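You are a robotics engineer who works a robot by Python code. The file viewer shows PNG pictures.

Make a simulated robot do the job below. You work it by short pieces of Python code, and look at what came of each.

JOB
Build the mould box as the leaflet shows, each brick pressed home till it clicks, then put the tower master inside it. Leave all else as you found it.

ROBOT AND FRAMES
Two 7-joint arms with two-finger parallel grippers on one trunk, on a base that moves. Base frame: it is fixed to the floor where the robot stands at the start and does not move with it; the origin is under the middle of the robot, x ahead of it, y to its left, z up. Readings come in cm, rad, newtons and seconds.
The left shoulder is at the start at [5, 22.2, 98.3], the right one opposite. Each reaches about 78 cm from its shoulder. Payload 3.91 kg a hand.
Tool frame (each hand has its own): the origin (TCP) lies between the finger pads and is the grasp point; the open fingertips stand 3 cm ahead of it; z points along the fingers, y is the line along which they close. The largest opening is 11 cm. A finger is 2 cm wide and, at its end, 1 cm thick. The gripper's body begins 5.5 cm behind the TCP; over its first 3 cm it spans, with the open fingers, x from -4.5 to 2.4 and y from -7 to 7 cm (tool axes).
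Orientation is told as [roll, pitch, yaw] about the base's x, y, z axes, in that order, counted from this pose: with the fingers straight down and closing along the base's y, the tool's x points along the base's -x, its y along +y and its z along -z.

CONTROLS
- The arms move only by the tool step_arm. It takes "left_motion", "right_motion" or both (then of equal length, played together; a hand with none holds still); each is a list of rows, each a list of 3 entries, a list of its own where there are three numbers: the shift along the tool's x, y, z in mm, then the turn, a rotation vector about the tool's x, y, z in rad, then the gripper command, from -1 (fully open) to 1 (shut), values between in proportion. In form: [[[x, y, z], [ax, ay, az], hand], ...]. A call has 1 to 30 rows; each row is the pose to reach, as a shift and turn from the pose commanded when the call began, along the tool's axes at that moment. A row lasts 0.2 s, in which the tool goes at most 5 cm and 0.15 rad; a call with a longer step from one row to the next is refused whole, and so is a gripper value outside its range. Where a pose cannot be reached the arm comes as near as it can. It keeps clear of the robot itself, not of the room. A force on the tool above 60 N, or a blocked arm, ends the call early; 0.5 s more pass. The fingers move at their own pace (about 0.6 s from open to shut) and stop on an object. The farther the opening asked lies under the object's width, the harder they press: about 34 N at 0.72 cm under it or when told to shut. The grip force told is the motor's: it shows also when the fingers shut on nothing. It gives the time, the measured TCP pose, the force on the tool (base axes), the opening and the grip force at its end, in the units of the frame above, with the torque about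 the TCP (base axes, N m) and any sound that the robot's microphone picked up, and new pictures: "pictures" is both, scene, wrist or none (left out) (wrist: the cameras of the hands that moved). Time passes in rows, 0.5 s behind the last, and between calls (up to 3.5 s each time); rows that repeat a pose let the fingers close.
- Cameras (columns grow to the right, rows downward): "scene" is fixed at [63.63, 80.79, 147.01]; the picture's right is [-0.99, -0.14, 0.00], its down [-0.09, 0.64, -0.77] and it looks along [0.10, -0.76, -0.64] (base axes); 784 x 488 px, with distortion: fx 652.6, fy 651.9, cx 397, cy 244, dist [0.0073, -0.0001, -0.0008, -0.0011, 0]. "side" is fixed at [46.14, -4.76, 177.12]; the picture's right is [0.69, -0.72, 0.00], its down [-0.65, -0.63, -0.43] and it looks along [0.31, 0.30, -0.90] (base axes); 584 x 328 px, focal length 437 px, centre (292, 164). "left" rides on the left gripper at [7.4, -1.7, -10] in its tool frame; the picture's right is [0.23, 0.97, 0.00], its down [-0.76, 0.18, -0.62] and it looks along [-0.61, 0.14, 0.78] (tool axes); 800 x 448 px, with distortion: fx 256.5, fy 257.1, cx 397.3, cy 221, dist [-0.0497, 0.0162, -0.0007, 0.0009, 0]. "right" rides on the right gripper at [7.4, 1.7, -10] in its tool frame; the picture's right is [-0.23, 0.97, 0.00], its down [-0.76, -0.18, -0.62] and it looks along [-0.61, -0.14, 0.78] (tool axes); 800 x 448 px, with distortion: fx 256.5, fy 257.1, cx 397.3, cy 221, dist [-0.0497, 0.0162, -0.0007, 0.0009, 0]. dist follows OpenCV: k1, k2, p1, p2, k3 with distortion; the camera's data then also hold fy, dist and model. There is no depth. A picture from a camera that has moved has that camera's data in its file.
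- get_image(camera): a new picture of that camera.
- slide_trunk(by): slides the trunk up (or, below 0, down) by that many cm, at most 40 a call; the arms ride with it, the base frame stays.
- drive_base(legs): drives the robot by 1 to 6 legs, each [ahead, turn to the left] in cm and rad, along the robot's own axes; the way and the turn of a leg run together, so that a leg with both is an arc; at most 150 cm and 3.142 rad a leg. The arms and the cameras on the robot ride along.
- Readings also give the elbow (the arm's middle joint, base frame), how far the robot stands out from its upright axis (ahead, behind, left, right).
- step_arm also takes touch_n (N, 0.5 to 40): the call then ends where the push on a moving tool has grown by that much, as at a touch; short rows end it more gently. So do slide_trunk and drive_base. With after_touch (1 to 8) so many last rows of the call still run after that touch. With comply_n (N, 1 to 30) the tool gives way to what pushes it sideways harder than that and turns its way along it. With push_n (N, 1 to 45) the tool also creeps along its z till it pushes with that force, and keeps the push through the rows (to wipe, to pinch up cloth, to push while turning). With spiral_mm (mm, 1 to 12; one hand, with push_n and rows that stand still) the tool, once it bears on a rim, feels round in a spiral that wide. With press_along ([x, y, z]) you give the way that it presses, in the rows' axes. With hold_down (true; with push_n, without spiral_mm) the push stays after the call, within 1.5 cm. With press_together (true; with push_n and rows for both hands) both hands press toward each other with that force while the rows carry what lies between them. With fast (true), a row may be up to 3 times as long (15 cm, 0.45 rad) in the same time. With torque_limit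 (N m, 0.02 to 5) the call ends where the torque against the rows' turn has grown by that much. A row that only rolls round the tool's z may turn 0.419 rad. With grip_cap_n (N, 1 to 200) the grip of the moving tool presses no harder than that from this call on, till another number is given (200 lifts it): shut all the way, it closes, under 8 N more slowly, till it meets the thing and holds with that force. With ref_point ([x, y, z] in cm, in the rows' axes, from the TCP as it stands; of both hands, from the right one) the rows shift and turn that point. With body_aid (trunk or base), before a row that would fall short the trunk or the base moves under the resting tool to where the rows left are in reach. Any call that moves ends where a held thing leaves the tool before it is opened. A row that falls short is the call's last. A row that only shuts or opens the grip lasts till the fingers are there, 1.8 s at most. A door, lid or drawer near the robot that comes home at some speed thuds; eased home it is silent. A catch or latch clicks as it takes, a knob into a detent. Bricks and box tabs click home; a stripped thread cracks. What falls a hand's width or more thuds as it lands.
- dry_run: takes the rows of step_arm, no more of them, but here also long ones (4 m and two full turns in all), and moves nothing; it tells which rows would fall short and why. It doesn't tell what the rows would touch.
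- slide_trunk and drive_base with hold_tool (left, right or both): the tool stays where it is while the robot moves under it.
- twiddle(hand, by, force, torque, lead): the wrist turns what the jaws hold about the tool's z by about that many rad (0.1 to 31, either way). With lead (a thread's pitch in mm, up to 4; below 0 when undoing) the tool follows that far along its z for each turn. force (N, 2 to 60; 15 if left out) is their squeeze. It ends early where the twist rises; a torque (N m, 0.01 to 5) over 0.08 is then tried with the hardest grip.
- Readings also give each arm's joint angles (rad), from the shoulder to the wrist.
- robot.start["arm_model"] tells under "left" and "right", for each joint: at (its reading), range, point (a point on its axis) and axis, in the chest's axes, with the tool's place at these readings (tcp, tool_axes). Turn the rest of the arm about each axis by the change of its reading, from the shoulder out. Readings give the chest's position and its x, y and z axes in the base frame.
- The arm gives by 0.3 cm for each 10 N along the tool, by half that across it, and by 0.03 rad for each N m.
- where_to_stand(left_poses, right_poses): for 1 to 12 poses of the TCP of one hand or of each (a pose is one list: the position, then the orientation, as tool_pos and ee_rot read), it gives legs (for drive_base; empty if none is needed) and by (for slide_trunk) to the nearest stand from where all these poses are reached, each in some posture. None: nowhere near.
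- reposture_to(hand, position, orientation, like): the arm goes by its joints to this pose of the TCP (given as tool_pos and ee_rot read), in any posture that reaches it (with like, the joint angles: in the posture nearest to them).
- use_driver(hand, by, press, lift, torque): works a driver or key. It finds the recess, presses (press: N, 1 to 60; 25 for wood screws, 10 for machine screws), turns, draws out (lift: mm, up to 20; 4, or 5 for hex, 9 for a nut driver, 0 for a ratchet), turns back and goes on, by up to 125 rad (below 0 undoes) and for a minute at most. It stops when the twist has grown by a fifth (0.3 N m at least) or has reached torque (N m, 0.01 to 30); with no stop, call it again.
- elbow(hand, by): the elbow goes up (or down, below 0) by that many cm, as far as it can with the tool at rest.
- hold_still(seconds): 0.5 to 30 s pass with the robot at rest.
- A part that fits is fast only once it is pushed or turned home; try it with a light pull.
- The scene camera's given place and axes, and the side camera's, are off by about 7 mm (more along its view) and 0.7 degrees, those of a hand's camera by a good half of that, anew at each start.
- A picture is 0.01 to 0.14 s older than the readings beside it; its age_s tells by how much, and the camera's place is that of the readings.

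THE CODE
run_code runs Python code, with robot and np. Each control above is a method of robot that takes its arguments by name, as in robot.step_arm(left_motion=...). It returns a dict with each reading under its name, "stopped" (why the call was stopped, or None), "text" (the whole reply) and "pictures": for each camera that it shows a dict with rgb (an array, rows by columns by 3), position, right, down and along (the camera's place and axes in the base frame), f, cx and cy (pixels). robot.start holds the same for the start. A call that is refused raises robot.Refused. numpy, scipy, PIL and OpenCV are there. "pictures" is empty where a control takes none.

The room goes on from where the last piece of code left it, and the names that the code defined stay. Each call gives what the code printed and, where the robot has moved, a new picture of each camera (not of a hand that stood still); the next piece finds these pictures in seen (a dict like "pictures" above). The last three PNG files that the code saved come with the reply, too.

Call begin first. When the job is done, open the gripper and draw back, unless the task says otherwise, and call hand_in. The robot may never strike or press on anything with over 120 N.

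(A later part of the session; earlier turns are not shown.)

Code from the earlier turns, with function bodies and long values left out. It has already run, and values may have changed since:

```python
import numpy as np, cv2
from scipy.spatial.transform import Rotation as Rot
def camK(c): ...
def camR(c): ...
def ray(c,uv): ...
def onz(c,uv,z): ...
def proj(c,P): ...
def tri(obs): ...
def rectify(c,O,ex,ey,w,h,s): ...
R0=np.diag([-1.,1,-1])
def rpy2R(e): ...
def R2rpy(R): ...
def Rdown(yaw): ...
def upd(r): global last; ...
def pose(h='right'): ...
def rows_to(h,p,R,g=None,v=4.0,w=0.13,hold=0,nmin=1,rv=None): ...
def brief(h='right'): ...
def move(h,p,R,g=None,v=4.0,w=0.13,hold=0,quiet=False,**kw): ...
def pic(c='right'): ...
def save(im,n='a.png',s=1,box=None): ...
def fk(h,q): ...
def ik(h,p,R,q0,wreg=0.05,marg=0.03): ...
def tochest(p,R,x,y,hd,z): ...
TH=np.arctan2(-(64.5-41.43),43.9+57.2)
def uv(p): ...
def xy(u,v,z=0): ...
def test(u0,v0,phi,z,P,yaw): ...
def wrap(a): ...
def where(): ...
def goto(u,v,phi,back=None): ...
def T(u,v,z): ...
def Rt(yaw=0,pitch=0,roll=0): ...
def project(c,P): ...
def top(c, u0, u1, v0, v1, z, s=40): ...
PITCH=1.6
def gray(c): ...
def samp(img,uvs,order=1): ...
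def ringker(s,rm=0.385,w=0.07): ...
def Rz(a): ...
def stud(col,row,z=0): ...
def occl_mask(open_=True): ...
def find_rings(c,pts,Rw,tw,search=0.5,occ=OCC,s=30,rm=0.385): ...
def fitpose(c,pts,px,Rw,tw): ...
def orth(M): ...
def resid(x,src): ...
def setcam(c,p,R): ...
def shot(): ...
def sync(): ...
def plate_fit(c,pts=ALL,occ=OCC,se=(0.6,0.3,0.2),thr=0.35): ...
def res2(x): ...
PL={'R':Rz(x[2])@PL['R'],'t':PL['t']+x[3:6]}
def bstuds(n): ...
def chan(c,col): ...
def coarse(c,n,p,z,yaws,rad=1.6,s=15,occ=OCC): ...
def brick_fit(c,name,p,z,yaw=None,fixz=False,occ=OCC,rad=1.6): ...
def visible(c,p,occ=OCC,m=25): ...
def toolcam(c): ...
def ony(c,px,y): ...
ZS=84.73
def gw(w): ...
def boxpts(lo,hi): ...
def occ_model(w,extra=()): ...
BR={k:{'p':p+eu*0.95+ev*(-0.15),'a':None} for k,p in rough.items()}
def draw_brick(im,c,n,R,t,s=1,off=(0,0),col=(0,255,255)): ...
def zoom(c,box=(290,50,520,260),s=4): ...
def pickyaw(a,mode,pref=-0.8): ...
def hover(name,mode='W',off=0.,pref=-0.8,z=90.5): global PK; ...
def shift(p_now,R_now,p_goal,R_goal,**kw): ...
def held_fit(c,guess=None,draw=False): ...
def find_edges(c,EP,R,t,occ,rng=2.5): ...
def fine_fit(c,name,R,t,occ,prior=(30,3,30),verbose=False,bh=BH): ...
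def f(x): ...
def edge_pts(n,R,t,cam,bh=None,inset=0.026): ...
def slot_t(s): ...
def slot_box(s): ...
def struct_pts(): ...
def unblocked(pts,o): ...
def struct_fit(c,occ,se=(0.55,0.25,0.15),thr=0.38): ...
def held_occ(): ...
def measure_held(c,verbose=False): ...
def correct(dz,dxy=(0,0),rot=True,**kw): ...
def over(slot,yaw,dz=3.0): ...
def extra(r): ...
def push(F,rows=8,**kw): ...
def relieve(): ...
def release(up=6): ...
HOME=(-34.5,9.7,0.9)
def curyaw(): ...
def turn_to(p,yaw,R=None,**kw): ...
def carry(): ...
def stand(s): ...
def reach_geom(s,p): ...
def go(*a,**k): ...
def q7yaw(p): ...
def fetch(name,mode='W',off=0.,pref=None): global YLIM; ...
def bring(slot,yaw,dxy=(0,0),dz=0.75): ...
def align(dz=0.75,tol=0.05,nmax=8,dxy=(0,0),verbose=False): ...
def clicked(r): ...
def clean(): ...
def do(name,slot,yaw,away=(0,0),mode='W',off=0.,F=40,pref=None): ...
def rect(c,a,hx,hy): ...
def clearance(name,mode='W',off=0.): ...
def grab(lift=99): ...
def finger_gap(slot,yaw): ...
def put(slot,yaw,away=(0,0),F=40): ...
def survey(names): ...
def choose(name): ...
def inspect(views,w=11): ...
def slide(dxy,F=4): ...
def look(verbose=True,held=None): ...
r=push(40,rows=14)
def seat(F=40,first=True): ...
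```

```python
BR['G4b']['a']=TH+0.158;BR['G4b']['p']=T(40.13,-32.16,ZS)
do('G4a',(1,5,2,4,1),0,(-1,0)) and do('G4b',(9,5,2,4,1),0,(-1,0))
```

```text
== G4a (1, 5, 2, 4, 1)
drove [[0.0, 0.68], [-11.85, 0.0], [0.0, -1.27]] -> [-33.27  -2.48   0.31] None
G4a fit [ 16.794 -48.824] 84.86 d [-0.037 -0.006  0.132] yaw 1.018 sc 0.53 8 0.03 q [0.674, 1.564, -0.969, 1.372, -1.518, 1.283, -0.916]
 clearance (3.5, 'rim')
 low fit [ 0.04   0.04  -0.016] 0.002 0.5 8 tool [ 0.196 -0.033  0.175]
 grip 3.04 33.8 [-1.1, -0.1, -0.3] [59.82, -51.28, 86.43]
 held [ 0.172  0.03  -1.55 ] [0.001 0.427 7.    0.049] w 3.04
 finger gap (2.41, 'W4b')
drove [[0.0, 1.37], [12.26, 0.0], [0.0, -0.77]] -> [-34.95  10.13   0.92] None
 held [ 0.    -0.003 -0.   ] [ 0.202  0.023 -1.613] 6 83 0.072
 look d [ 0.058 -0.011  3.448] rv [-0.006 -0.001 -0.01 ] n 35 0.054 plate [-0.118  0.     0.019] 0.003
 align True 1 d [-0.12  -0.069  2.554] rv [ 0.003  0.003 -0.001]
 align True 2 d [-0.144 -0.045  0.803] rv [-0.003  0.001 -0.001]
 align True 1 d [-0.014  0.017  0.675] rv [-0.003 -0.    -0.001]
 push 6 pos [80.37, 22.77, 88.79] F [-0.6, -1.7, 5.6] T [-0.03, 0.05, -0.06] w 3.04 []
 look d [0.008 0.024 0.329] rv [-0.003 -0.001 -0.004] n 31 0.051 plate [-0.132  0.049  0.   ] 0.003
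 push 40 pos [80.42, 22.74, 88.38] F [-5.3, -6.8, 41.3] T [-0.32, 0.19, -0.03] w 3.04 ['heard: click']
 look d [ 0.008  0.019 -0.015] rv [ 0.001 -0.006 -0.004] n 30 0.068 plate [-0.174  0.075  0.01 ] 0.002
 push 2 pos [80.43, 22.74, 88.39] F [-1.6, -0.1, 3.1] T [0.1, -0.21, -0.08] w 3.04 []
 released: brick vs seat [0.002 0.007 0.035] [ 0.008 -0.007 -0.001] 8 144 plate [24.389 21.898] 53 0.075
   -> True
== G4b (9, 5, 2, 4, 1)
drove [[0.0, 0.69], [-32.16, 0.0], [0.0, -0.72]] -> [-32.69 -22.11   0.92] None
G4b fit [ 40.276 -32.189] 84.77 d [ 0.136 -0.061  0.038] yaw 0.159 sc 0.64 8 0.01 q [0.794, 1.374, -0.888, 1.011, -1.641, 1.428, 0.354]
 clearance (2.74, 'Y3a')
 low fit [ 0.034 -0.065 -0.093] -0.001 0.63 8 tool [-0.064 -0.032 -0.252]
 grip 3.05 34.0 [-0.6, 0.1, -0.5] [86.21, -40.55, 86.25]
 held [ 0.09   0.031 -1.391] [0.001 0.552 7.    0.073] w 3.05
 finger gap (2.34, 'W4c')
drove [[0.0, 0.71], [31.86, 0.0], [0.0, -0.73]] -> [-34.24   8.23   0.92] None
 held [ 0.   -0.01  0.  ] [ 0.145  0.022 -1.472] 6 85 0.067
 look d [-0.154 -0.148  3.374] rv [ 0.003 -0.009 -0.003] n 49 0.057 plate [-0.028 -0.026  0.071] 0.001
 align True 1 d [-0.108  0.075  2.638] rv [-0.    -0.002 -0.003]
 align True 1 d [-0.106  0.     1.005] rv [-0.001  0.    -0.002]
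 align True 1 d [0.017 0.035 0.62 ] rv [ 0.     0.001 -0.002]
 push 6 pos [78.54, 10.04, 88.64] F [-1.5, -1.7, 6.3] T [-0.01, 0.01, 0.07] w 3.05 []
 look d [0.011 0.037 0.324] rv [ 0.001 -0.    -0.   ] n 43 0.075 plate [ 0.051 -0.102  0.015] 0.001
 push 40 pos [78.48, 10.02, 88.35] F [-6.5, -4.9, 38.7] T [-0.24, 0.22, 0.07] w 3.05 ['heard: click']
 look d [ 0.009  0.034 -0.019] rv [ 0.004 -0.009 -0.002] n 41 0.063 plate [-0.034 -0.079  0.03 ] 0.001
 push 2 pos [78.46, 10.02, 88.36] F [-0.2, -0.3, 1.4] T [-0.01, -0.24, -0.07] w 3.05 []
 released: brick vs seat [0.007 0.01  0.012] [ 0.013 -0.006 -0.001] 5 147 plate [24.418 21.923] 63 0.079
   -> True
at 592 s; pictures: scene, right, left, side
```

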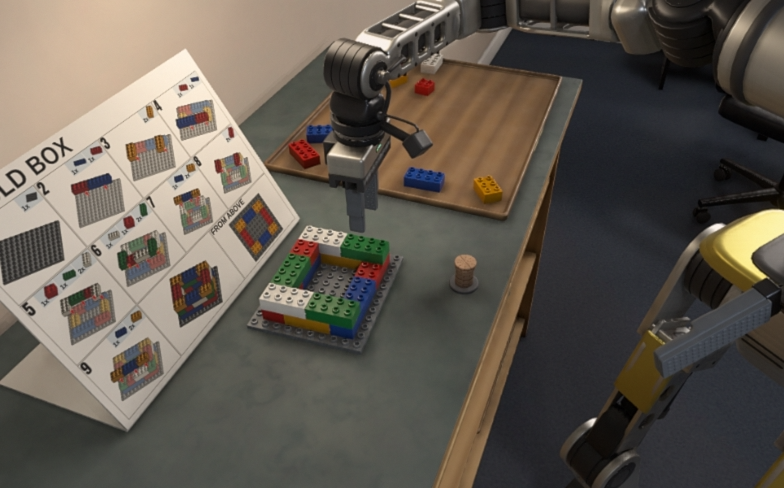

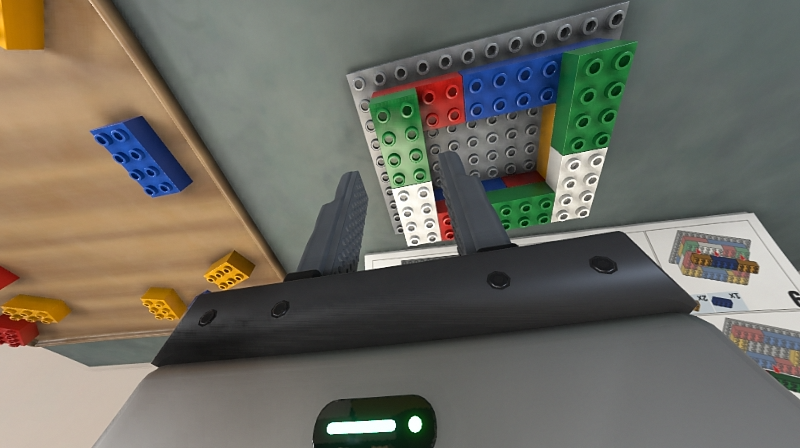

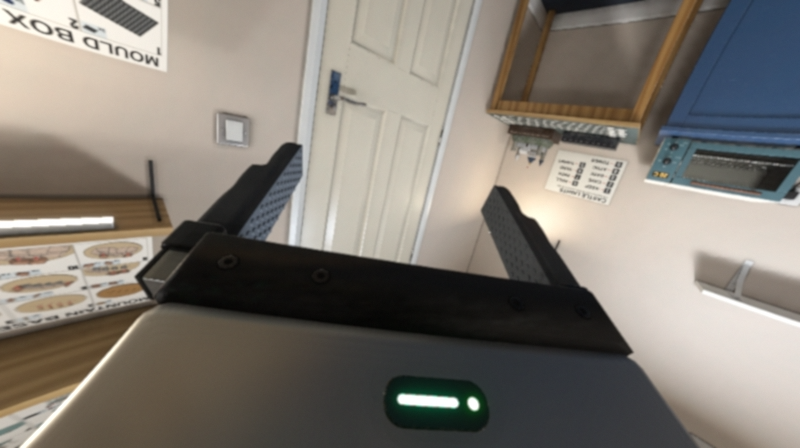

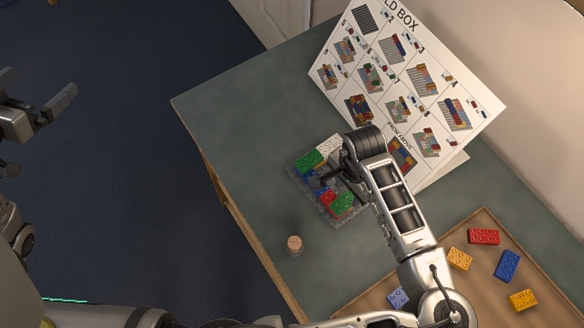

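```python
def slot_prep(slot,yaw):
    stand(HOME);y0=curyaw()
    if abs(yaw-y0)>2.5: go(R=Rt((yaw+y0)/2),hold=0)
    print(' held',*measure_held(shot()),'finger gap',finger_gap(slot,yaw))
    over(slot,yaw,dz=3.6);look();align(2.7,0.08);PK['fix']=True
    return align(2.1,0.035,nmax=10)
if do('W4a',(5,7,4,2,1),-np.pi/2,(0,1)):
    if fetch('R2a','W',0.12,-1.57) and grab(99): print(slot_prep(('R2a',3,7,2,2,1),-np.pi/2));clean();save(zoom(PK['lc']),'a.png')
```

```text
== W4a (5, 7, 4, 2, 1)
drove [[0.0, 0.68], [-34.24, 0.0], [0.0, -0.89]] -> [-33.73 -25.     0.74] None
W4a fit [ 34.01  -51.304] 84.77 d [-0.038  0.058  0.038] yaw 1.587 sc 0.57 8 0.02 q [0.667, 1.546, -0.965, 1.168, -1.471, 1.293, -1.251]
 clearance (2.59, 'rim')
 low fit [ 0.017 -0.026 -0.007] 0.001 0.58 8 tool [ 0.091 -0.055  0.028]
 grip 3.04 33.8 [-0.5, 0.1, 0.3] [76.02, -57.63, 86.48]
 held [-0.116  0.011 -1.649] [0.    0.538 7.    0.062] w 3.04
 finger gap (2.12, 'G4b')
drove [[0.0, 0.86], [34.72, 0.0], [0.0, -0.69]] -> [-34.64   9.49   0.9 ] None
 held [0.    0.002 0.   ] [-0.084  0.014 -1.676] 7 90 0.059
 look d [-0.291  0.201  3.566] rv [-0.004 -0.006  0.005] n 28 0.075 plate [ 0.044 -0.045  0.065] -0.0
 align True 2 d [0.011 0.102 2.461] rv [ 0.002 -0.004 -0.001]
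 align True 4 d [-0.048  0.161  0.815] rv [ 0.002 -0.004 -0.002]
 align True 2 d [-0.016 -0.004  0.675] rv [ 0.003 -0.003 -0.003]
 push 6 pos [77.86, 14.96, 88.83] F [-0.2, -1.1, 5.7] T [-0.05, 0.04, 0.06] w 3.04 []
 look d [-0.014  0.025  0.331] rv [ 0.002 -0.005 -0.002] n 28 0.094 plate [ 0.093 -0.029 -0.04 ] 0.002
 push 40 pos [77.85, 14.95, 88.44] F [-6.6, -6.0, 41.3] T [-0.17, 0.22, 0.09] w 3.04 ['heard: click']
 look d [-0.016  0.027 -0.013] rv [ 0.009 -0.008 -0.003] n 29 0.092 plate [ 0.109 -0.06  -0.073] 0.003
 push 2 pos [77.87, 14.95, 88.45] F [-0.3, 0.4, 0.3] T [0.16, -0.17, 0.0] w 3.04 []
 released: brick vs seat [0.007 0.026 0.07 ] [ 0.006 -0.002 -0.002] 8 147 plate [24.566 21.859] 34 0.082
   -> True
drove [[0.0, 0.71], [-27.52, 0.0], [0.0, -0.91]] -> [-33.78 -17.55   0.7 ] None
R2a fit [ 31.666 -39.726] 84.75 d [-0.067  0.026  0.015] yaw 1.419 sc 0.63 4 0.02 q [0.642, 1.504, -0.88, 1.326, -1.567, 1.328, -0.913]
 clearance (2.04, 'Y3a')
 low fit [-0.045  0.004  0.022] -0.002 0.6 4 tool [-0.087 -0.027  0.038]
 grip 3.04 33.9 [-0.1, -0.6, 1.0] [76.13, -46.07, 86.32]
 held [-0.32   0.    -1.544] [-0.03  0.52  2.    9.  ] w 3.04
drove [[0.0, 0.89], [27.25, 0.0], [0.0, -0.7]] -> [-33.74  10.06   0.85] None
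 held [-0.     0.005  0.   ] [-0.288  0.015 -1.633] 2 63 0.06 finger gap (0.31, 'W4a')
 look d [-0.006  0.063  3.643] rv [ 0.013 -0.004 -0.   ] n 41 0.075 plate [-0.036 -0.083  0.039] 0.0
 align True 1 d [ 0.049 -0.036  2.772] rv [0.003 0.002 0.   ]
 align True 4 d [ 0.033 -0.028  2.088] rv [-0.006 -0.    -0.   ]
True
at 667 s; pictures: scene, right, left, side, a.png
```

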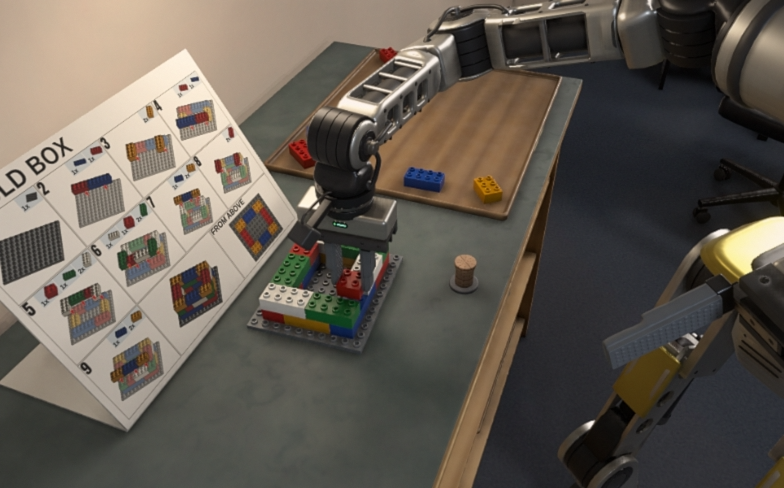

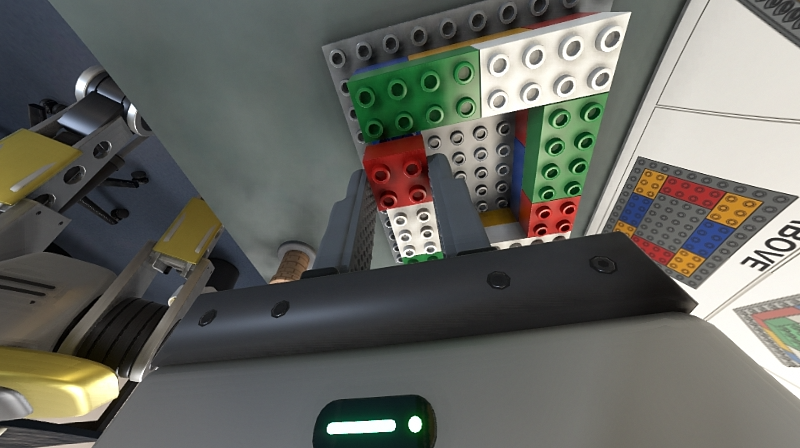

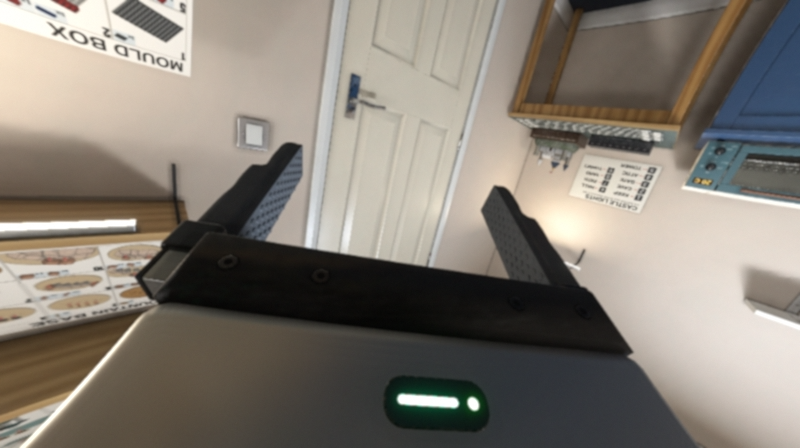

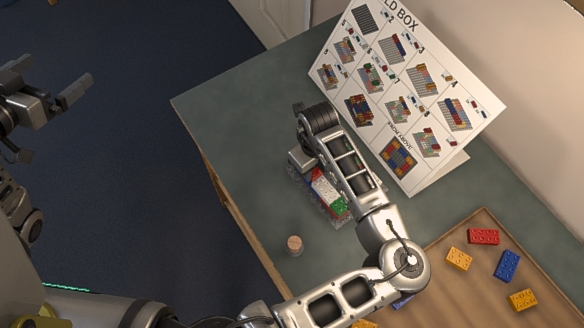

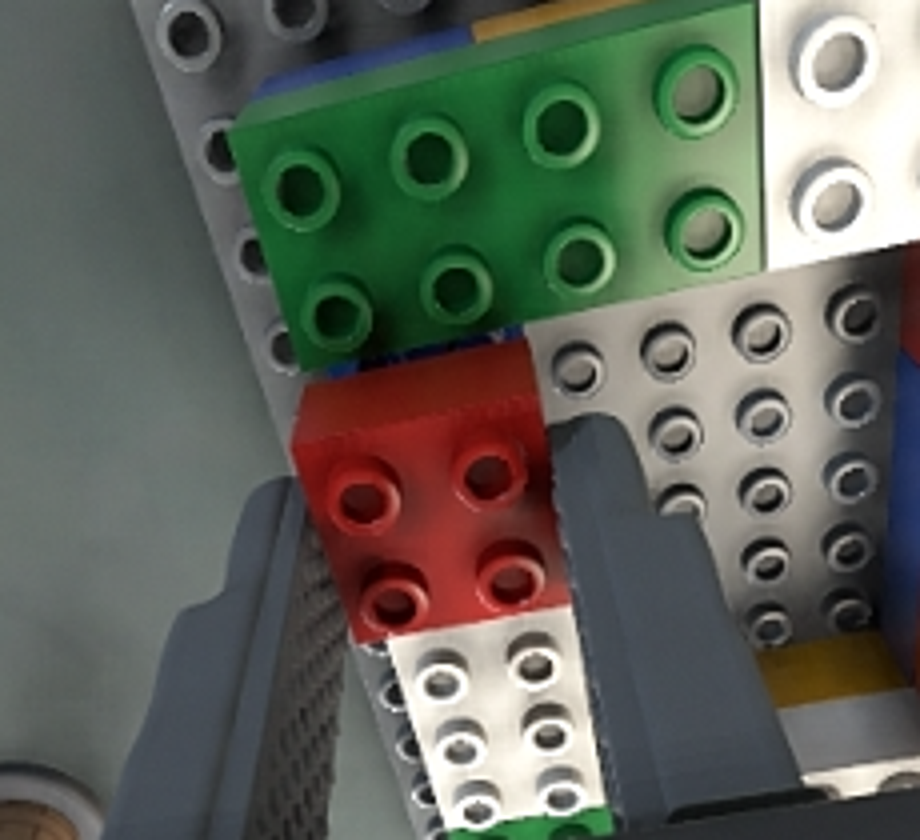

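```python
def slot_in(F,c=(0,0.025)):
    c=np.array(c);push(4,rows=5);d,rv=look()
    for i in range(5):
        if d[2]<1.6: break
        if np.abs(d[:2]).max()>0.25: print('far off');push(1,rows=4);return False
        slide((c-d[:2])*1.3);d,rv=look()
    else: print('not in the gap');push(1,rows=4);return False
    if d[2]>0.58: push(8,rows=8)
    return seat(F,False)
ok=slot_in(30);print(ok)
if ok: release();clean()
```

```text
push 4 pos [78.6, 19.49, 89.65] F [0.1, -0.3, -0.2] T [0.06, 0.0, -0.03] w 3.04 []
 look d [-0.042 -0.026  1.288] rv [-0.004 -0.001 -0.001] n 35 0.091 plate [-0.002  0.019 -0.023] -0.001
 push 8 pos [78.57, 19.58, 88.6] F [-1.2, -2.3, 7.8] T [-0.08, 0.06, -0.04] w 3.04 []
 look d [0.005 0.014 0.233] rv [-0.003 -0.002 -0.001] n 33 0.111 plate [-0.001  0.005 -0.017] -0.0
 push 30 pos [78.6, 19.43, 88.33] F [-1.2, -4.2, 30.2] T [0.07, 0.18, 0.03] w 3.04 ['heard: click']
 look d [ 0.004 -0.015 -0.046] rv [ 0.009 -0.003 -0.001] n 33 0.112 plate [ 0.014  0.012 -0.013] -0.0
True
 push 2 pos [78.61, 19.46, 88.35] F [-0.7, 0.0, 1.6] T [0.11, -0.06, -0.03] w 3.04 []
 released: brick vs seat [-0.002  0.018  0.048] [-0.042 -0.    -0.002] 4 89 plate [24.548 21.879] 49 0.074
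at 677 s; pictures: scene, right, side
```

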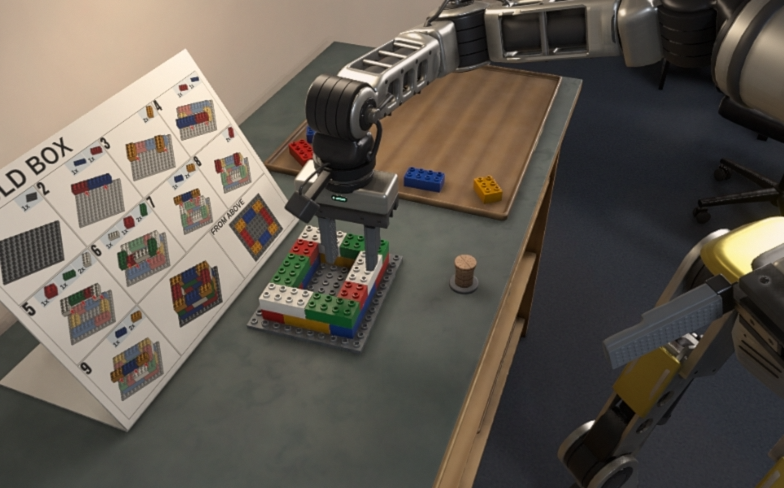

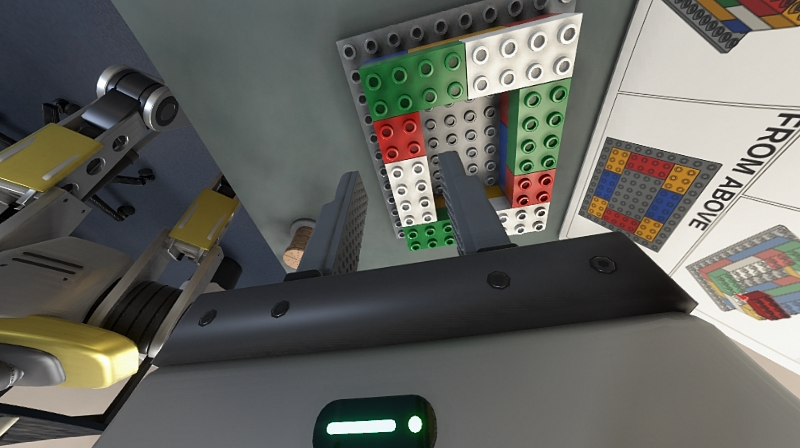

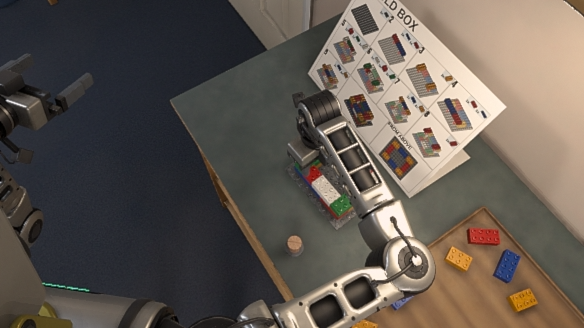

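```python
cs=inspect([(0,-3,97,-1.57),(2,0,97,0),(-2,2,97,0.4),(-2,-3,97,-2.4),(-4,0,98,-3.1),(0,2,97,-1.57)])
go(T(22,18,100),Rt(-1.0))
for k,b in BR.items():
    if not b.get('used'): print(k,clearance(k),clearance(k,'L'))
```

```text
height error per stud, in 0.01 cm (back row first)
   .    .    .    .    .    .    .    .    .    .    .    .
   .    0   -2    .    .    .    .    .   -3   -5   -4    .
   .   -2    1    2    1    3    3    .    1   -4   -3    .
   .   -1    1    1   -1    1    0    4    1   -3   -1    .
   .    1    2    2    6    4    7    3   -2   -2   -1    .
   .    0    1    4    5    5    1    1    .   -2   -3    .
   .    1    2    .    5    4    0    0    .   -3    0    .
   .    0    3    2    2   -1   -1   -1   -2   -2   -1    .
   .   -1    0    0    1   -1   -2   -3   -1   -2   -2    .
   0    .    .    .    .    .    .    .    .    .    .    .
largest sideways 0.03279725560478575
R4a (-0.03, 'rim') (-1.09, 'rim')
Y3a (3.61, 'R4a') (4.38, 'R4a')
Y3b (0.65, 'B4a') (1.72, 'rim')
B4a (1.22, 'rim') (-1.4, 'rim')
R4c (0.45, 'rim') (-1.29, 'rim')
Y3c (1.27, 'R4c') (0.58, 'rim')
B4b (0.62, 'rim') (2.8, 'rim')
Y3d (0.75, 'rim') (0.68, 'rim')
at 694 s; pictures: scene, right, side
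```

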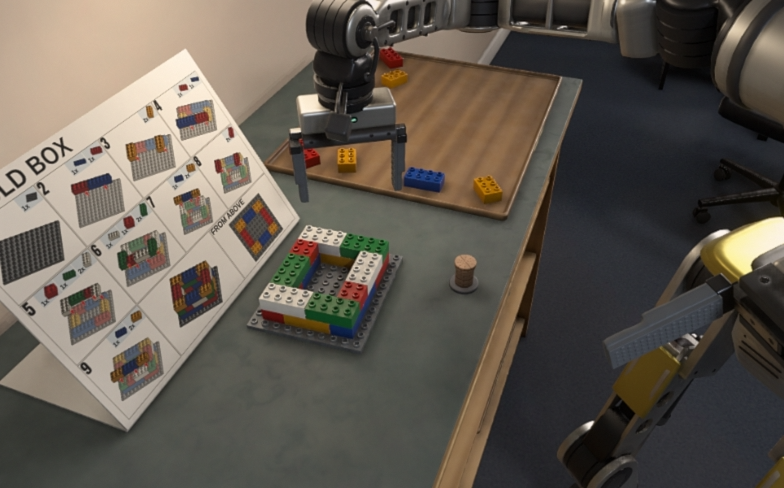

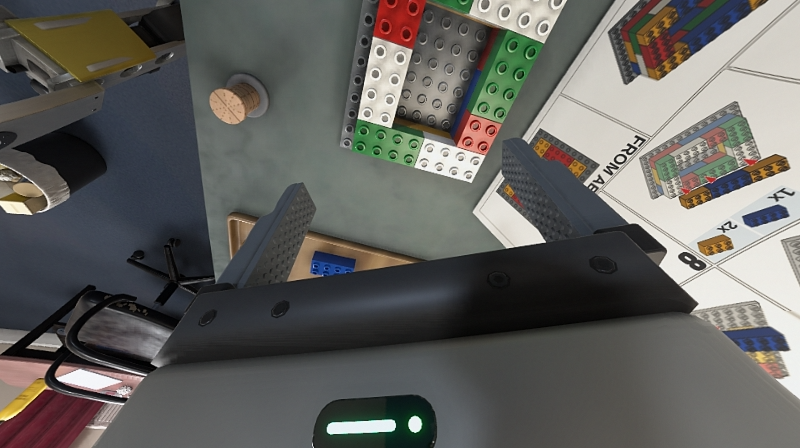

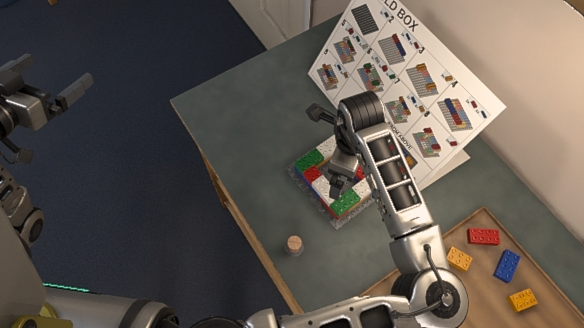

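```python
do('Y3d',(1,1,3,2,2),-np.pi/2,F=35) and do('B4b',(4,1,4,2,2),-np.pi/2,(0,-1)) and do('Y3c',(8,1,3,2,2),-np.pi/2,(0,-1),F=35)
```

```text
== Y3d (1, 1, 3, 2, 2)
turned -> [-33.88  10.08   0.32] None
Y3d fit [ 9.691 -8.137] 84.75 d [0.023 0.059 0.019] yaw 2.231 sc 0.63 6 0.03 q [0.923, 1.246, -1.131, 2.068, -1.826, 1.508, -1.129]
 clearance (0.76, 'rim')
 low fit [-0.077 -0.001  0.007] -0.001 0.62 6 tool [-0.135 -0.066 -0.211]
 grip 3.03 34.3 [0.3, -0.4, -0.1] [61.78, -10.14, 86.14]
 held [-0.033  0.02  -1.31 ] [0.008 0.503 4.    0.055] w 3.03
 finger gap (9, '')
turned -> [-34.09  10.17   0.91] None
 held [-0.     0.002  0.001] [ 0.028  0.016 -1.383] 4 73 0.084
 look d [-0.165  0.187  3.719] rv [ 0.001 -0.001 -0.   ] n 27 0.073 plate [-0.056  0.    -0.002] -0.001
 align True 2 d [0.014 0.015 2.473] rv [ 0.005 -0.003  0.   ]
 align True 2 d [-0.045 -0.019  0.597] rv [ 0.006 -0.002 -0.001]
 push 6 pos [88.53, 20.83, 90.31] F [-1.0, -0.5, 6.7] T [-0.03, 0.03, 0.01] w 3.03 []
 look d [0.01  0.028 0.398] rv [ 0.006 -0.003 -0.001] n 24 0.079 plate [-0.007  0.04  -0.089] -0.001
 slide [-0.012 -0.034] F [2.2, 1.0, 4.7] []
 look d [0.009 0.025 0.398] rv [ 0.007 -0.003 -0.001] n 24 0.064 plate [ 0.024  0.073 -0.129] -0.0
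 push 35 pos [88.45, 20.79, 89.96] F [-1.8, -4.9, 35.2] T [-0.22, 0.25, 0.06] w 3.03 ['heard: click']
 look d [0.002 0.025 0.073] rv [ 0.007 -0.007 -0.001] n 24 0.065 plate [-0.037  0.041 -0.082] 0.0
 push 2 pos [88.45, 20.75, 89.97] F [-0.7, 0.7, 0.6] T [0.21, -0.22, -0.03] w 3.03 []
 released: brick vs seat [-0.    -0.006  0.001] [ 0.004 -0.003 -0.003] 6 119 plate [24.544 21.912] 50 0.057
   -> True
== B4b (4, 1, 4, 2, 2)
turned -> [-34.09   9.89   0.7 ] None
B4b fit [20.508 -7.25 ] 84.78 d [0.001 0.018 0.049] yaw 3.191 sc 0.59 8 0.02 q [0.84, 1.691, -1.192, 1.878, -1.6, 1.215, 0.857]
 clearance (0.6, 'rim')
 low fit [ 0.083  0.034 -0.039] 0.001 0.57 8 tool [0.016 0.113 0.007]
 grip 3.04 34.3 [-0.2, -0.6, 0.5] [72.42, -11.69, 86.14]
 held [-0.076  0.019 -1.449] [0.004 0.585 7.    0.067] w 3.04
 finger gap (2.22, 'Y3d')
turned -> [-34.34  10.05   0.9 ] None
 held [0.001 0.    0.003] [-0.043  0.021 -1.48 ] 7 86 0.062
 look d [-0.009 -0.131  3.413] rv [ 0.009 -0.002  0.004] n 39 0.07 plate [-0.027 -0.097  0.017] 0.003
 align True 2 d [-0.065 -0.106  2.672] rv [-0.     0.002 -0.006]
 align True 1 d [ 0.055 -0.185  0.858] rv [-0.001  0.003  0.002]
 align True 1 d [-0.011 -0.007  0.673] rv [-0.001  0.003  0.002]
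 push 6 pos [87.72, 15.13, 90.55] F [-1.2, -1.3, 5.4] T [-0.02, 0.03, -0.1] w 3.04 []
 look d [0.022 0.037 0.393] rv [ 0.001  0.001 -0.   ] n 37 0.068 plate [ 0.08  -0.021  0.002] 0.0
 slide [-0.027 -0.044] F [-1.3, -0.5, 4.4] []
 look d [0.022 0.037 0.39 ] rv [0.001 0.001 0.   ] n 37 0.064 plate [ 0.082 -0.017 -0.001] 0.0
 push 40 pos [87.53, 15.11, 90.25] F [-2.6, -3.5, 40.0] T [-0.14, 0.18, -0.01] w 3.04 ['heard: click']
 look d [0.008 0.023 0.034] rv [ 0.01  -0.008  0.   ] n 36 0.084 plate [-0.062 -0.036  0.022] 0.0
 push 2 pos [87.51, 15.08, 90.26] F [-0.8, 0.5, 1.8] T [0.29, -0.26, 0.0] w 3.04 []
 released: brick vs seat [0.009 0.071 0.134] [ 0.005 -0.    -0.002] 7 123 plate [24.633 21.796] 59 0.084
   -> True
== Y3c (8, 1, 3, 2, 2)
turned -> [-34.04   9.91   0.7 ] None
Y3c fit [35.255 -7.909] 84.69 d [ 0.064  0.117 -0.045] yaw 1.99 sc 0.69 6 0.04 q [0.918, 1.262, -0.962, 1.082, -1.724, 1.464, -1.522]
 clearance (1.18, 'R4c')
 low fit [-0.048 -0.15   0.092] -0.002 0.61 6 tool [-0.245 -0.418  0.174]
 grip 3.04 33.9 [0.1, 0.5, -0.6] [86.62, -15.78, 86.47]
 held [ 0.002  0.004 -1.593] [0.002 0.568 4.    0.045] w 3.04
 finger gap (1.38, 'B4b')
turned -> [-34.42   9.99   0.89] None
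 held [ 0.     0.006 -0.001] [ 0.032  0.016 -1.611] 4 73 0.094
 look d [ 0.303 -0.065  3.592] rv [ 0.013 -0.004  0.005] n 42 0.079 plate [-0.077 -0.016 -0.007] 0.001
 align True 2 d [-0.034 -0.133  2.523] rv [-0.002  0.002 -0.004]
 align True 1 d [ 0.011 -0.15   0.958] rv [-0.002  0.002  0.005]
 align True 1 d [-0.038  0.     0.521] rv [-0.003  0.002  0.005]
 push 6 pos [86.75, 9.64, 90.79] F [-0.3, 0.2, 6.5] T [0.0, 0.02, -0.04] w 3.04 []
 look d [0.022 0.037 0.378] rv [ 0.    -0.     0.003] n 38 0.076 plate [-0.142  0.056 -0.035] -0.001
 push 35 pos [86.76, 9.59, 90.23] F [-4.9, -1.7, 34.8] T [-0.2, 0.27, 0.05] w 3.04 ['heard: click']
 look d [0.023 0.031 0.049] rv [ 0.004 -0.004  0.002] n 37 0.081 plate [-0.099 -0.006 -0.11 ] -0.002
 push 2 pos [86.78, 9.59, 90.24] F [-0.5, -0.9, 2.1] T [0.13, -0.16, -0.06] w 3.04 []
 released: brick vs seat [0.006 0.025 0.075] [ 0.006 -0.006 -0.002] 6 104 plate [24.527 21.726] 47 0.091
   -> True
at 791 s; pictures: scene, right, left, side
```

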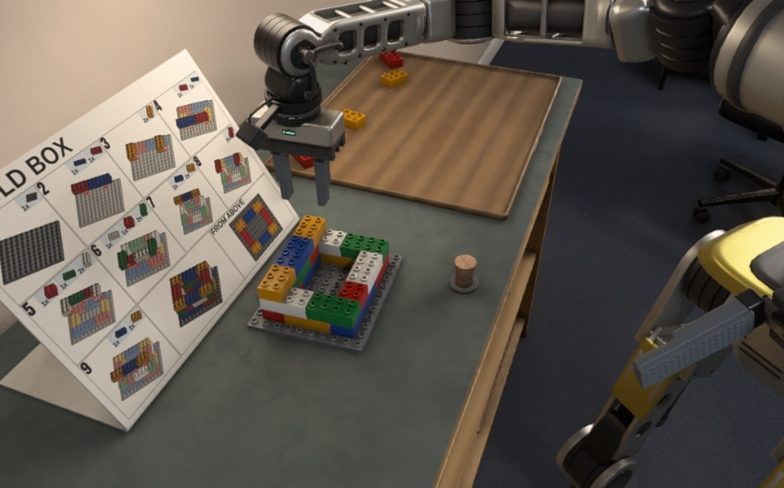

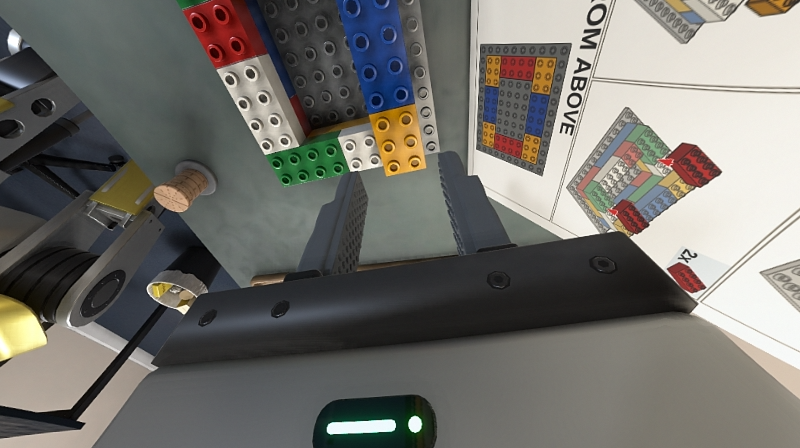

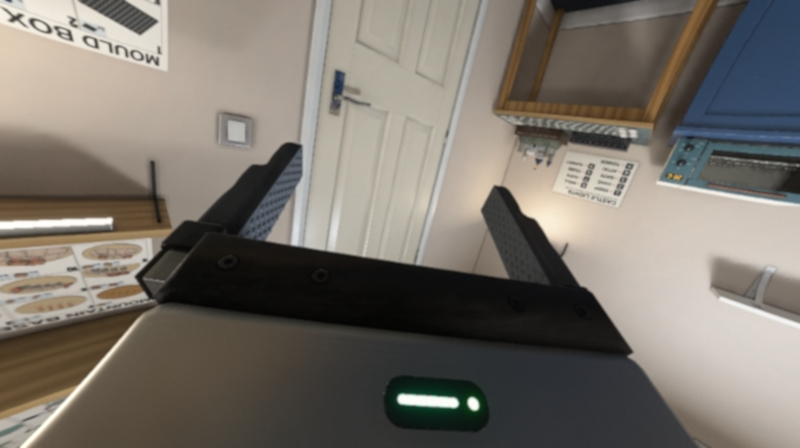

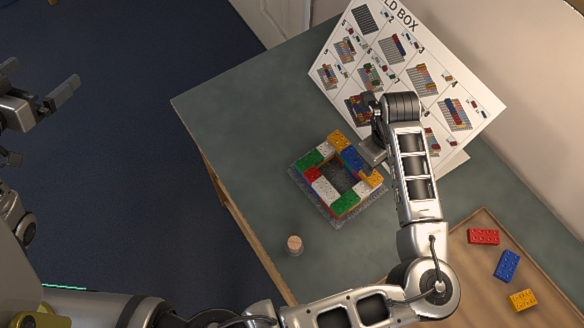

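```python
def clearance(name,mode='W',off=0.):
    b=BR[name];n=int(name[1]);w=n*PITCH if mode=='L' else 3.2;a=b['a']+(np.pi/2 if mode=='L' else 0);res=[]
    for sg in (-1,1):
        F=rect(b['p']+Rz(a)@[0,sg*((w+1.5)/2+0.5),0],a,1.05+abs(off),0.55)
        for k,o in BR.items():
            if k==name or o.get('used'): continue
            m=int(k[1]);q=np.abs((F-o['p'][:2])@Rz(o['a'])[:2,:2])-[m*.8,1.6];d=(np.linalg.norm(np.maximum(q,0),axis=1)+np.minimum(q.max(1),0)).min()
            res.append((round(float(d),2),k))
        U=np.array([uv([*f,0]) for f in F]);res.append((round(float(min(U[:,0].min()-5.6,47.3-U[:,0].max(),-3.2-U[:,1].max(),U[:,1].min()+54.5)),2),'rim'))
    return min(res)
FAR={'R4c':(-33,-3,1.1),'R4a':(-33,-46,1.1),'B4a':(-33,-11,1.1)}
_choose2=choose
def choose(name): return (0,FAR[name],0,0) if name in FAR else _choose2(name)
do('R4c',(1,3,2,4,2),0,(-1,0))
```

```text
== R4c (1, 3, 2, 4, 2)
drove [[0.0, 0.78], [-13.07, 0.0], [0.0, -0.58]] -> [-32.58  -3.34   1.11] None
R4c fit [43.38  -7.309] 84.72 d [ 0.128  0.053 -0.013] yaw 2.496 sc 0.68 8 0.04 q [0.733, 1.506, -1.019, 0.911, -1.431, 1.314, -2.011]
 clearance (0.76, 'rim')
 low fit [-0.112  0.018 -0.013] 0.001 0.62 8 tool [-0.127  0.121 -0.001]
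 grip 3.04 33.9 [-0.4, 0.2, 0.3] [94.91, -16.82, 86.38]
 held [-0.09   0.013 -1.638] [0.001 0.598 7.    0.057] w 3.04
 finger gap (2.12, 'B4b')
drove [[0.0, 0.6], [13.18, 0.0], [0.0, -0.82]] -> [-34.87   9.25   0.9 ] None
 held [0.001 0.001 0.001] [-0.076  0.019 -1.629] 7 94 0.063
 look d [ 0.025 -0.031  3.643] rv [ 0.002 -0.006 -0.003] n 56 0.078 plate [0.024 0.128 0.012] 0.002
 align True 2 d [-0.124 -0.063  2.625] rv [ 0.003 -0.004 -0.003]
 align True 1 d [-0.11  -0.024  0.978] rv [ 0.002 -0.003 -0.003]
 align True 1 d [-0.047  0.003  0.503] rv [ 0.     0.006 -0.002]
 push 6 pos [83.85, 22.11, 90.63] F [-1.1, -1.3, 5.9] T [-0.04, 0.03, 0.07] w 3.04 []
 look d [0.008 0.006 0.345] rv [ 0.002  0.003 -0.003] n 52 0.122 plate [ 0.018  0.095 -0.108] 0.003
 push 40 pos [83.78, 22.11, 90.19] F [-5.5, -6.9, 40.9] T [-0.28, 0.2, 0.06] w 3.04 ['heard: click']
 look d [-0.003  0.004  0.012] rv [ 0.006 -0.002 -0.004] n 48 0.104 plate [-0.048  0.042 -0.103] 0.001
 push 2 pos [83.79, 22.12, 90.19] F [-1.5, -1.1, 3.5] T [0.11, -0.18, -0.04] w 3.04 []
 released: brick vs seat [-0.02   0.01   0.075] [ 0.009 -0.006 -0.002] 8 147 plate [24.588 21.717] 71 0.066
   -> True
at 831 s; pictures: scene, right, left, side
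```

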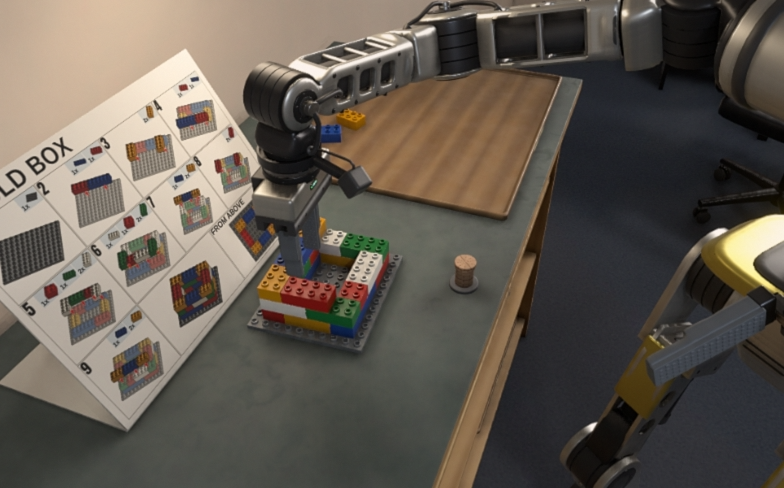

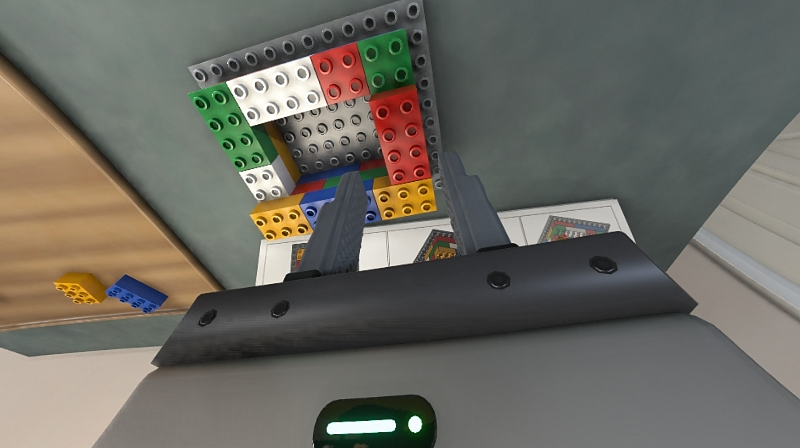

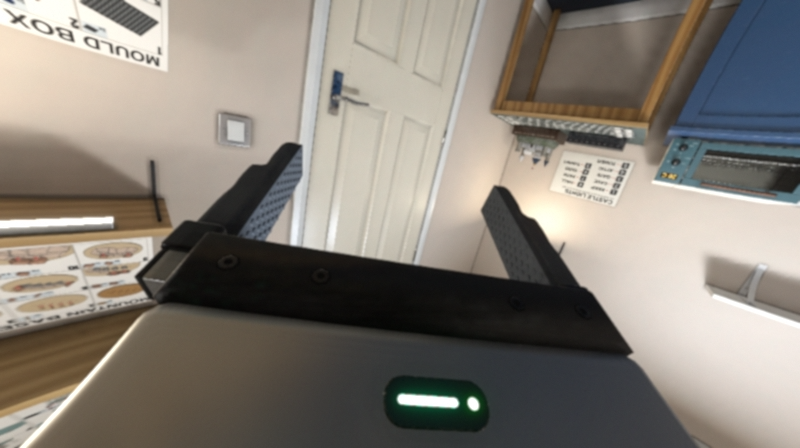

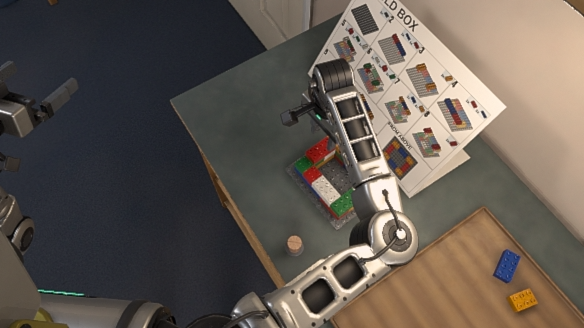

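```python
print(fetch('R4a','W',0.,-0.8),clearance('R4a'))
im=top(PK['c'],36,51,-58,-43,83.2,50).copy()
b=BR['R4a']
for sg in (-1,1):
    for f in rect(b['p']+Rz(b['a'])@[0,sg*2.85,0],b['a'],1.05,0.55):
        a_,b_=uv([*f,0]);cv2.circle(im,(int((-43-b_)*50),int((51-a_)*50)),1,(0,255,255),-1)
save(im,'a.png')
```

```text
drove [[0.0, 0.71], [-55.28, 0.0], [0.0, -0.5]] -> [-33.02 -45.85   1.08] None
R4a fit [ 43.581 -50.6  ] 84.81 d [0.133 0.031 0.083] yaw 2.336 sc 0.62 8 0.03 q [0.752, 1.419, -0.904, 0.827, -1.55, 1.391, -1.895]
True (0.54, 'rim')
at 844 s; pictures: scene, right, left, side, a.png
```

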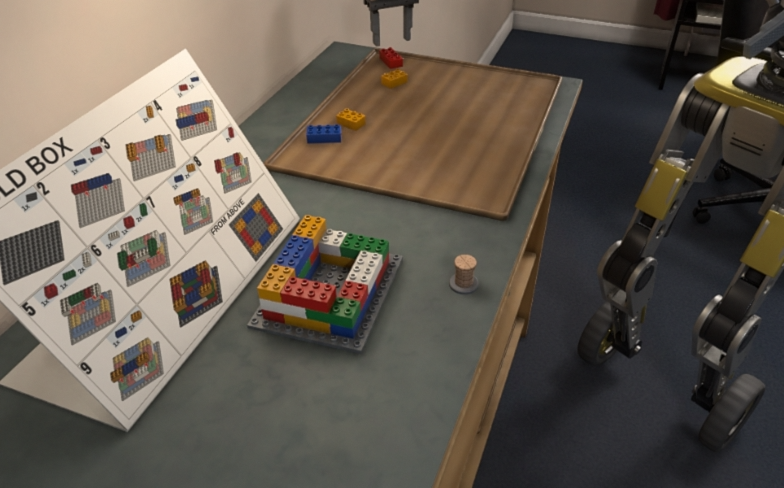

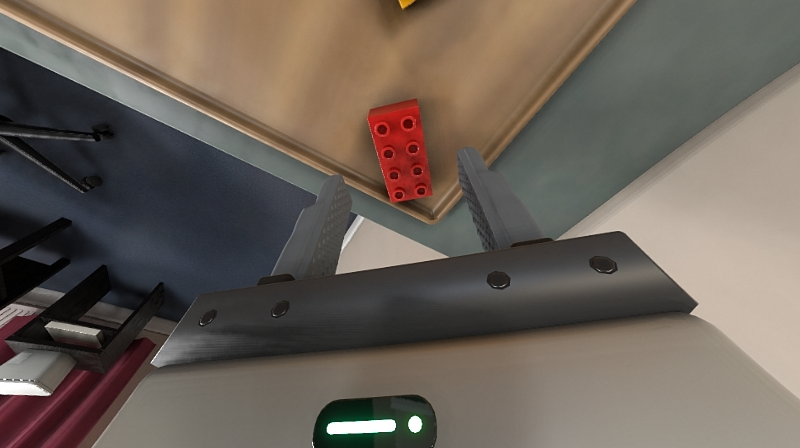

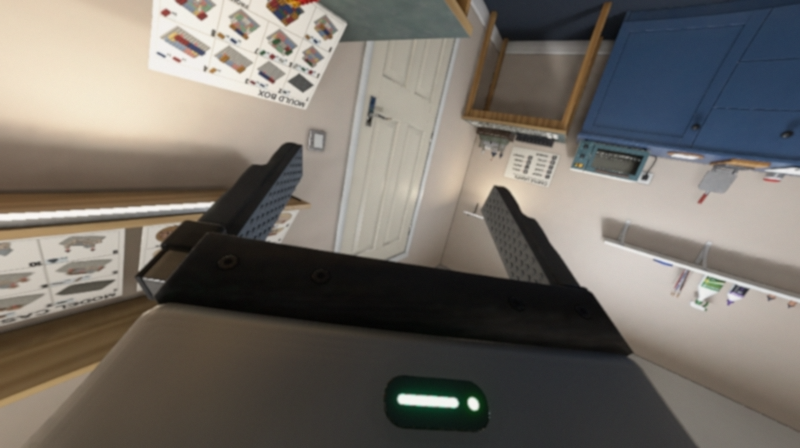

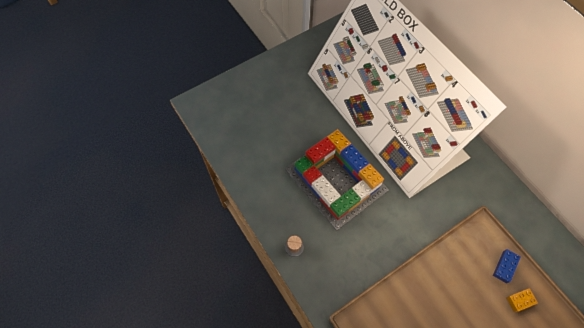

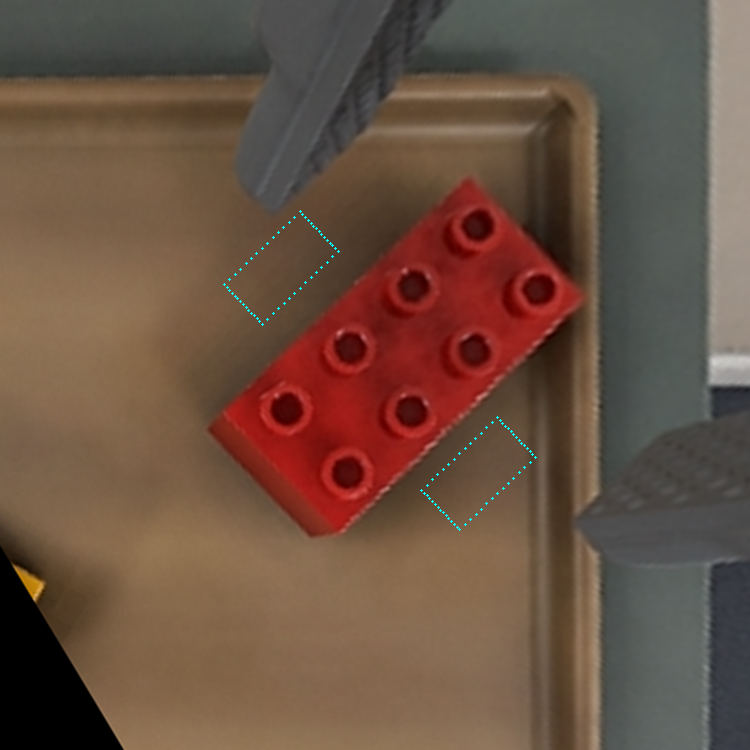

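```python
ok=grab(99) and put(('R4a',9,3,2,4,2),0,(-1,0),40);print(ok)
if ok: release();clean()
```

```text
clearance (0.54, 'rim')
 low fit [ 0.032 -0.026 -0.014] 0.003 0.61 8 tool [ 0.172 -0.057  0.06 ]
 grip 3.07 33.6 [1.1, 0.2, 0.0] [85.14, -59.33, 86.36]
 held [-0.293  0.014 -1.505] [-0.027  0.524  6.     0.06 ] w 3.07
 finger gap (1.97, 'B4b')
drove [[0.0, 0.51], [55.58, 0.0], [0.0, -0.7]] -> [-34.38   7.52   0.9 ] None
 held [ 0.001  0.001 -0.019] [-0.244  0.021 -1.542] 6 92 0.076
 look d [ 0.075 -0.364  3.544] rv [ 0.003 -0.    -0.019] n 50 0.077 plate [-0.014  0.068 -0.056] 0.0
 align True 2 d [-0.204  0.017  2.503] rv [-0.002  0.002 -0.004]
 align True 4 d [-0.122  0.001  0.839] rv [-0.002  0.002  0.005]
 align True 1 d [-0.072  0.017  0.729] rv [-0.002  0.002  0.005]
 push 6 pos [82.01, 9.43, 90.78] F [-0.6, -0.5, 6.3] T [-0.02, -0.14, 0.0] w 3.05 []
 look d [-0.084  0.034  0.392] rv [-0.001 -0.004  0.004] n 44 0.1 plate [-0.032  0.052  0.002] 0.0
 slide [ 0.101 -0.041] F [-0.7, 0.0, 1.6] []
 look d [0.004 0.026 0.333] rv [-0.002  0.002  0.002] n 44 0.118 plate [-0.054  0.122  0.057] -0.001
 push 40 pos [82.15, 9.55, 90.17] F [-5.3, -4.7, 40.6] T [-0.19, 0.15, -0.14] w 3.05 ['heard: click']
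 look d [-0.002  0.025 -0.039] rv [ 0.001 -0.009 -0.005] n 43 0.094 plate [-0.076  0.17  -0.034] 0.0
True
 push 2 pos [82.2, 9.53, 90.18] F [1.8, -0.4, 3.7] T [0.01, -0.25, -0.09] w 3.05 []
 released: brick vs seat [-0.008  0.008  0.051] [ 0.011 -0.001  0.002] 4 144 plate [24.577 21.757] 58 0.079
at 879 s; pictures: scene, right, left, side
```

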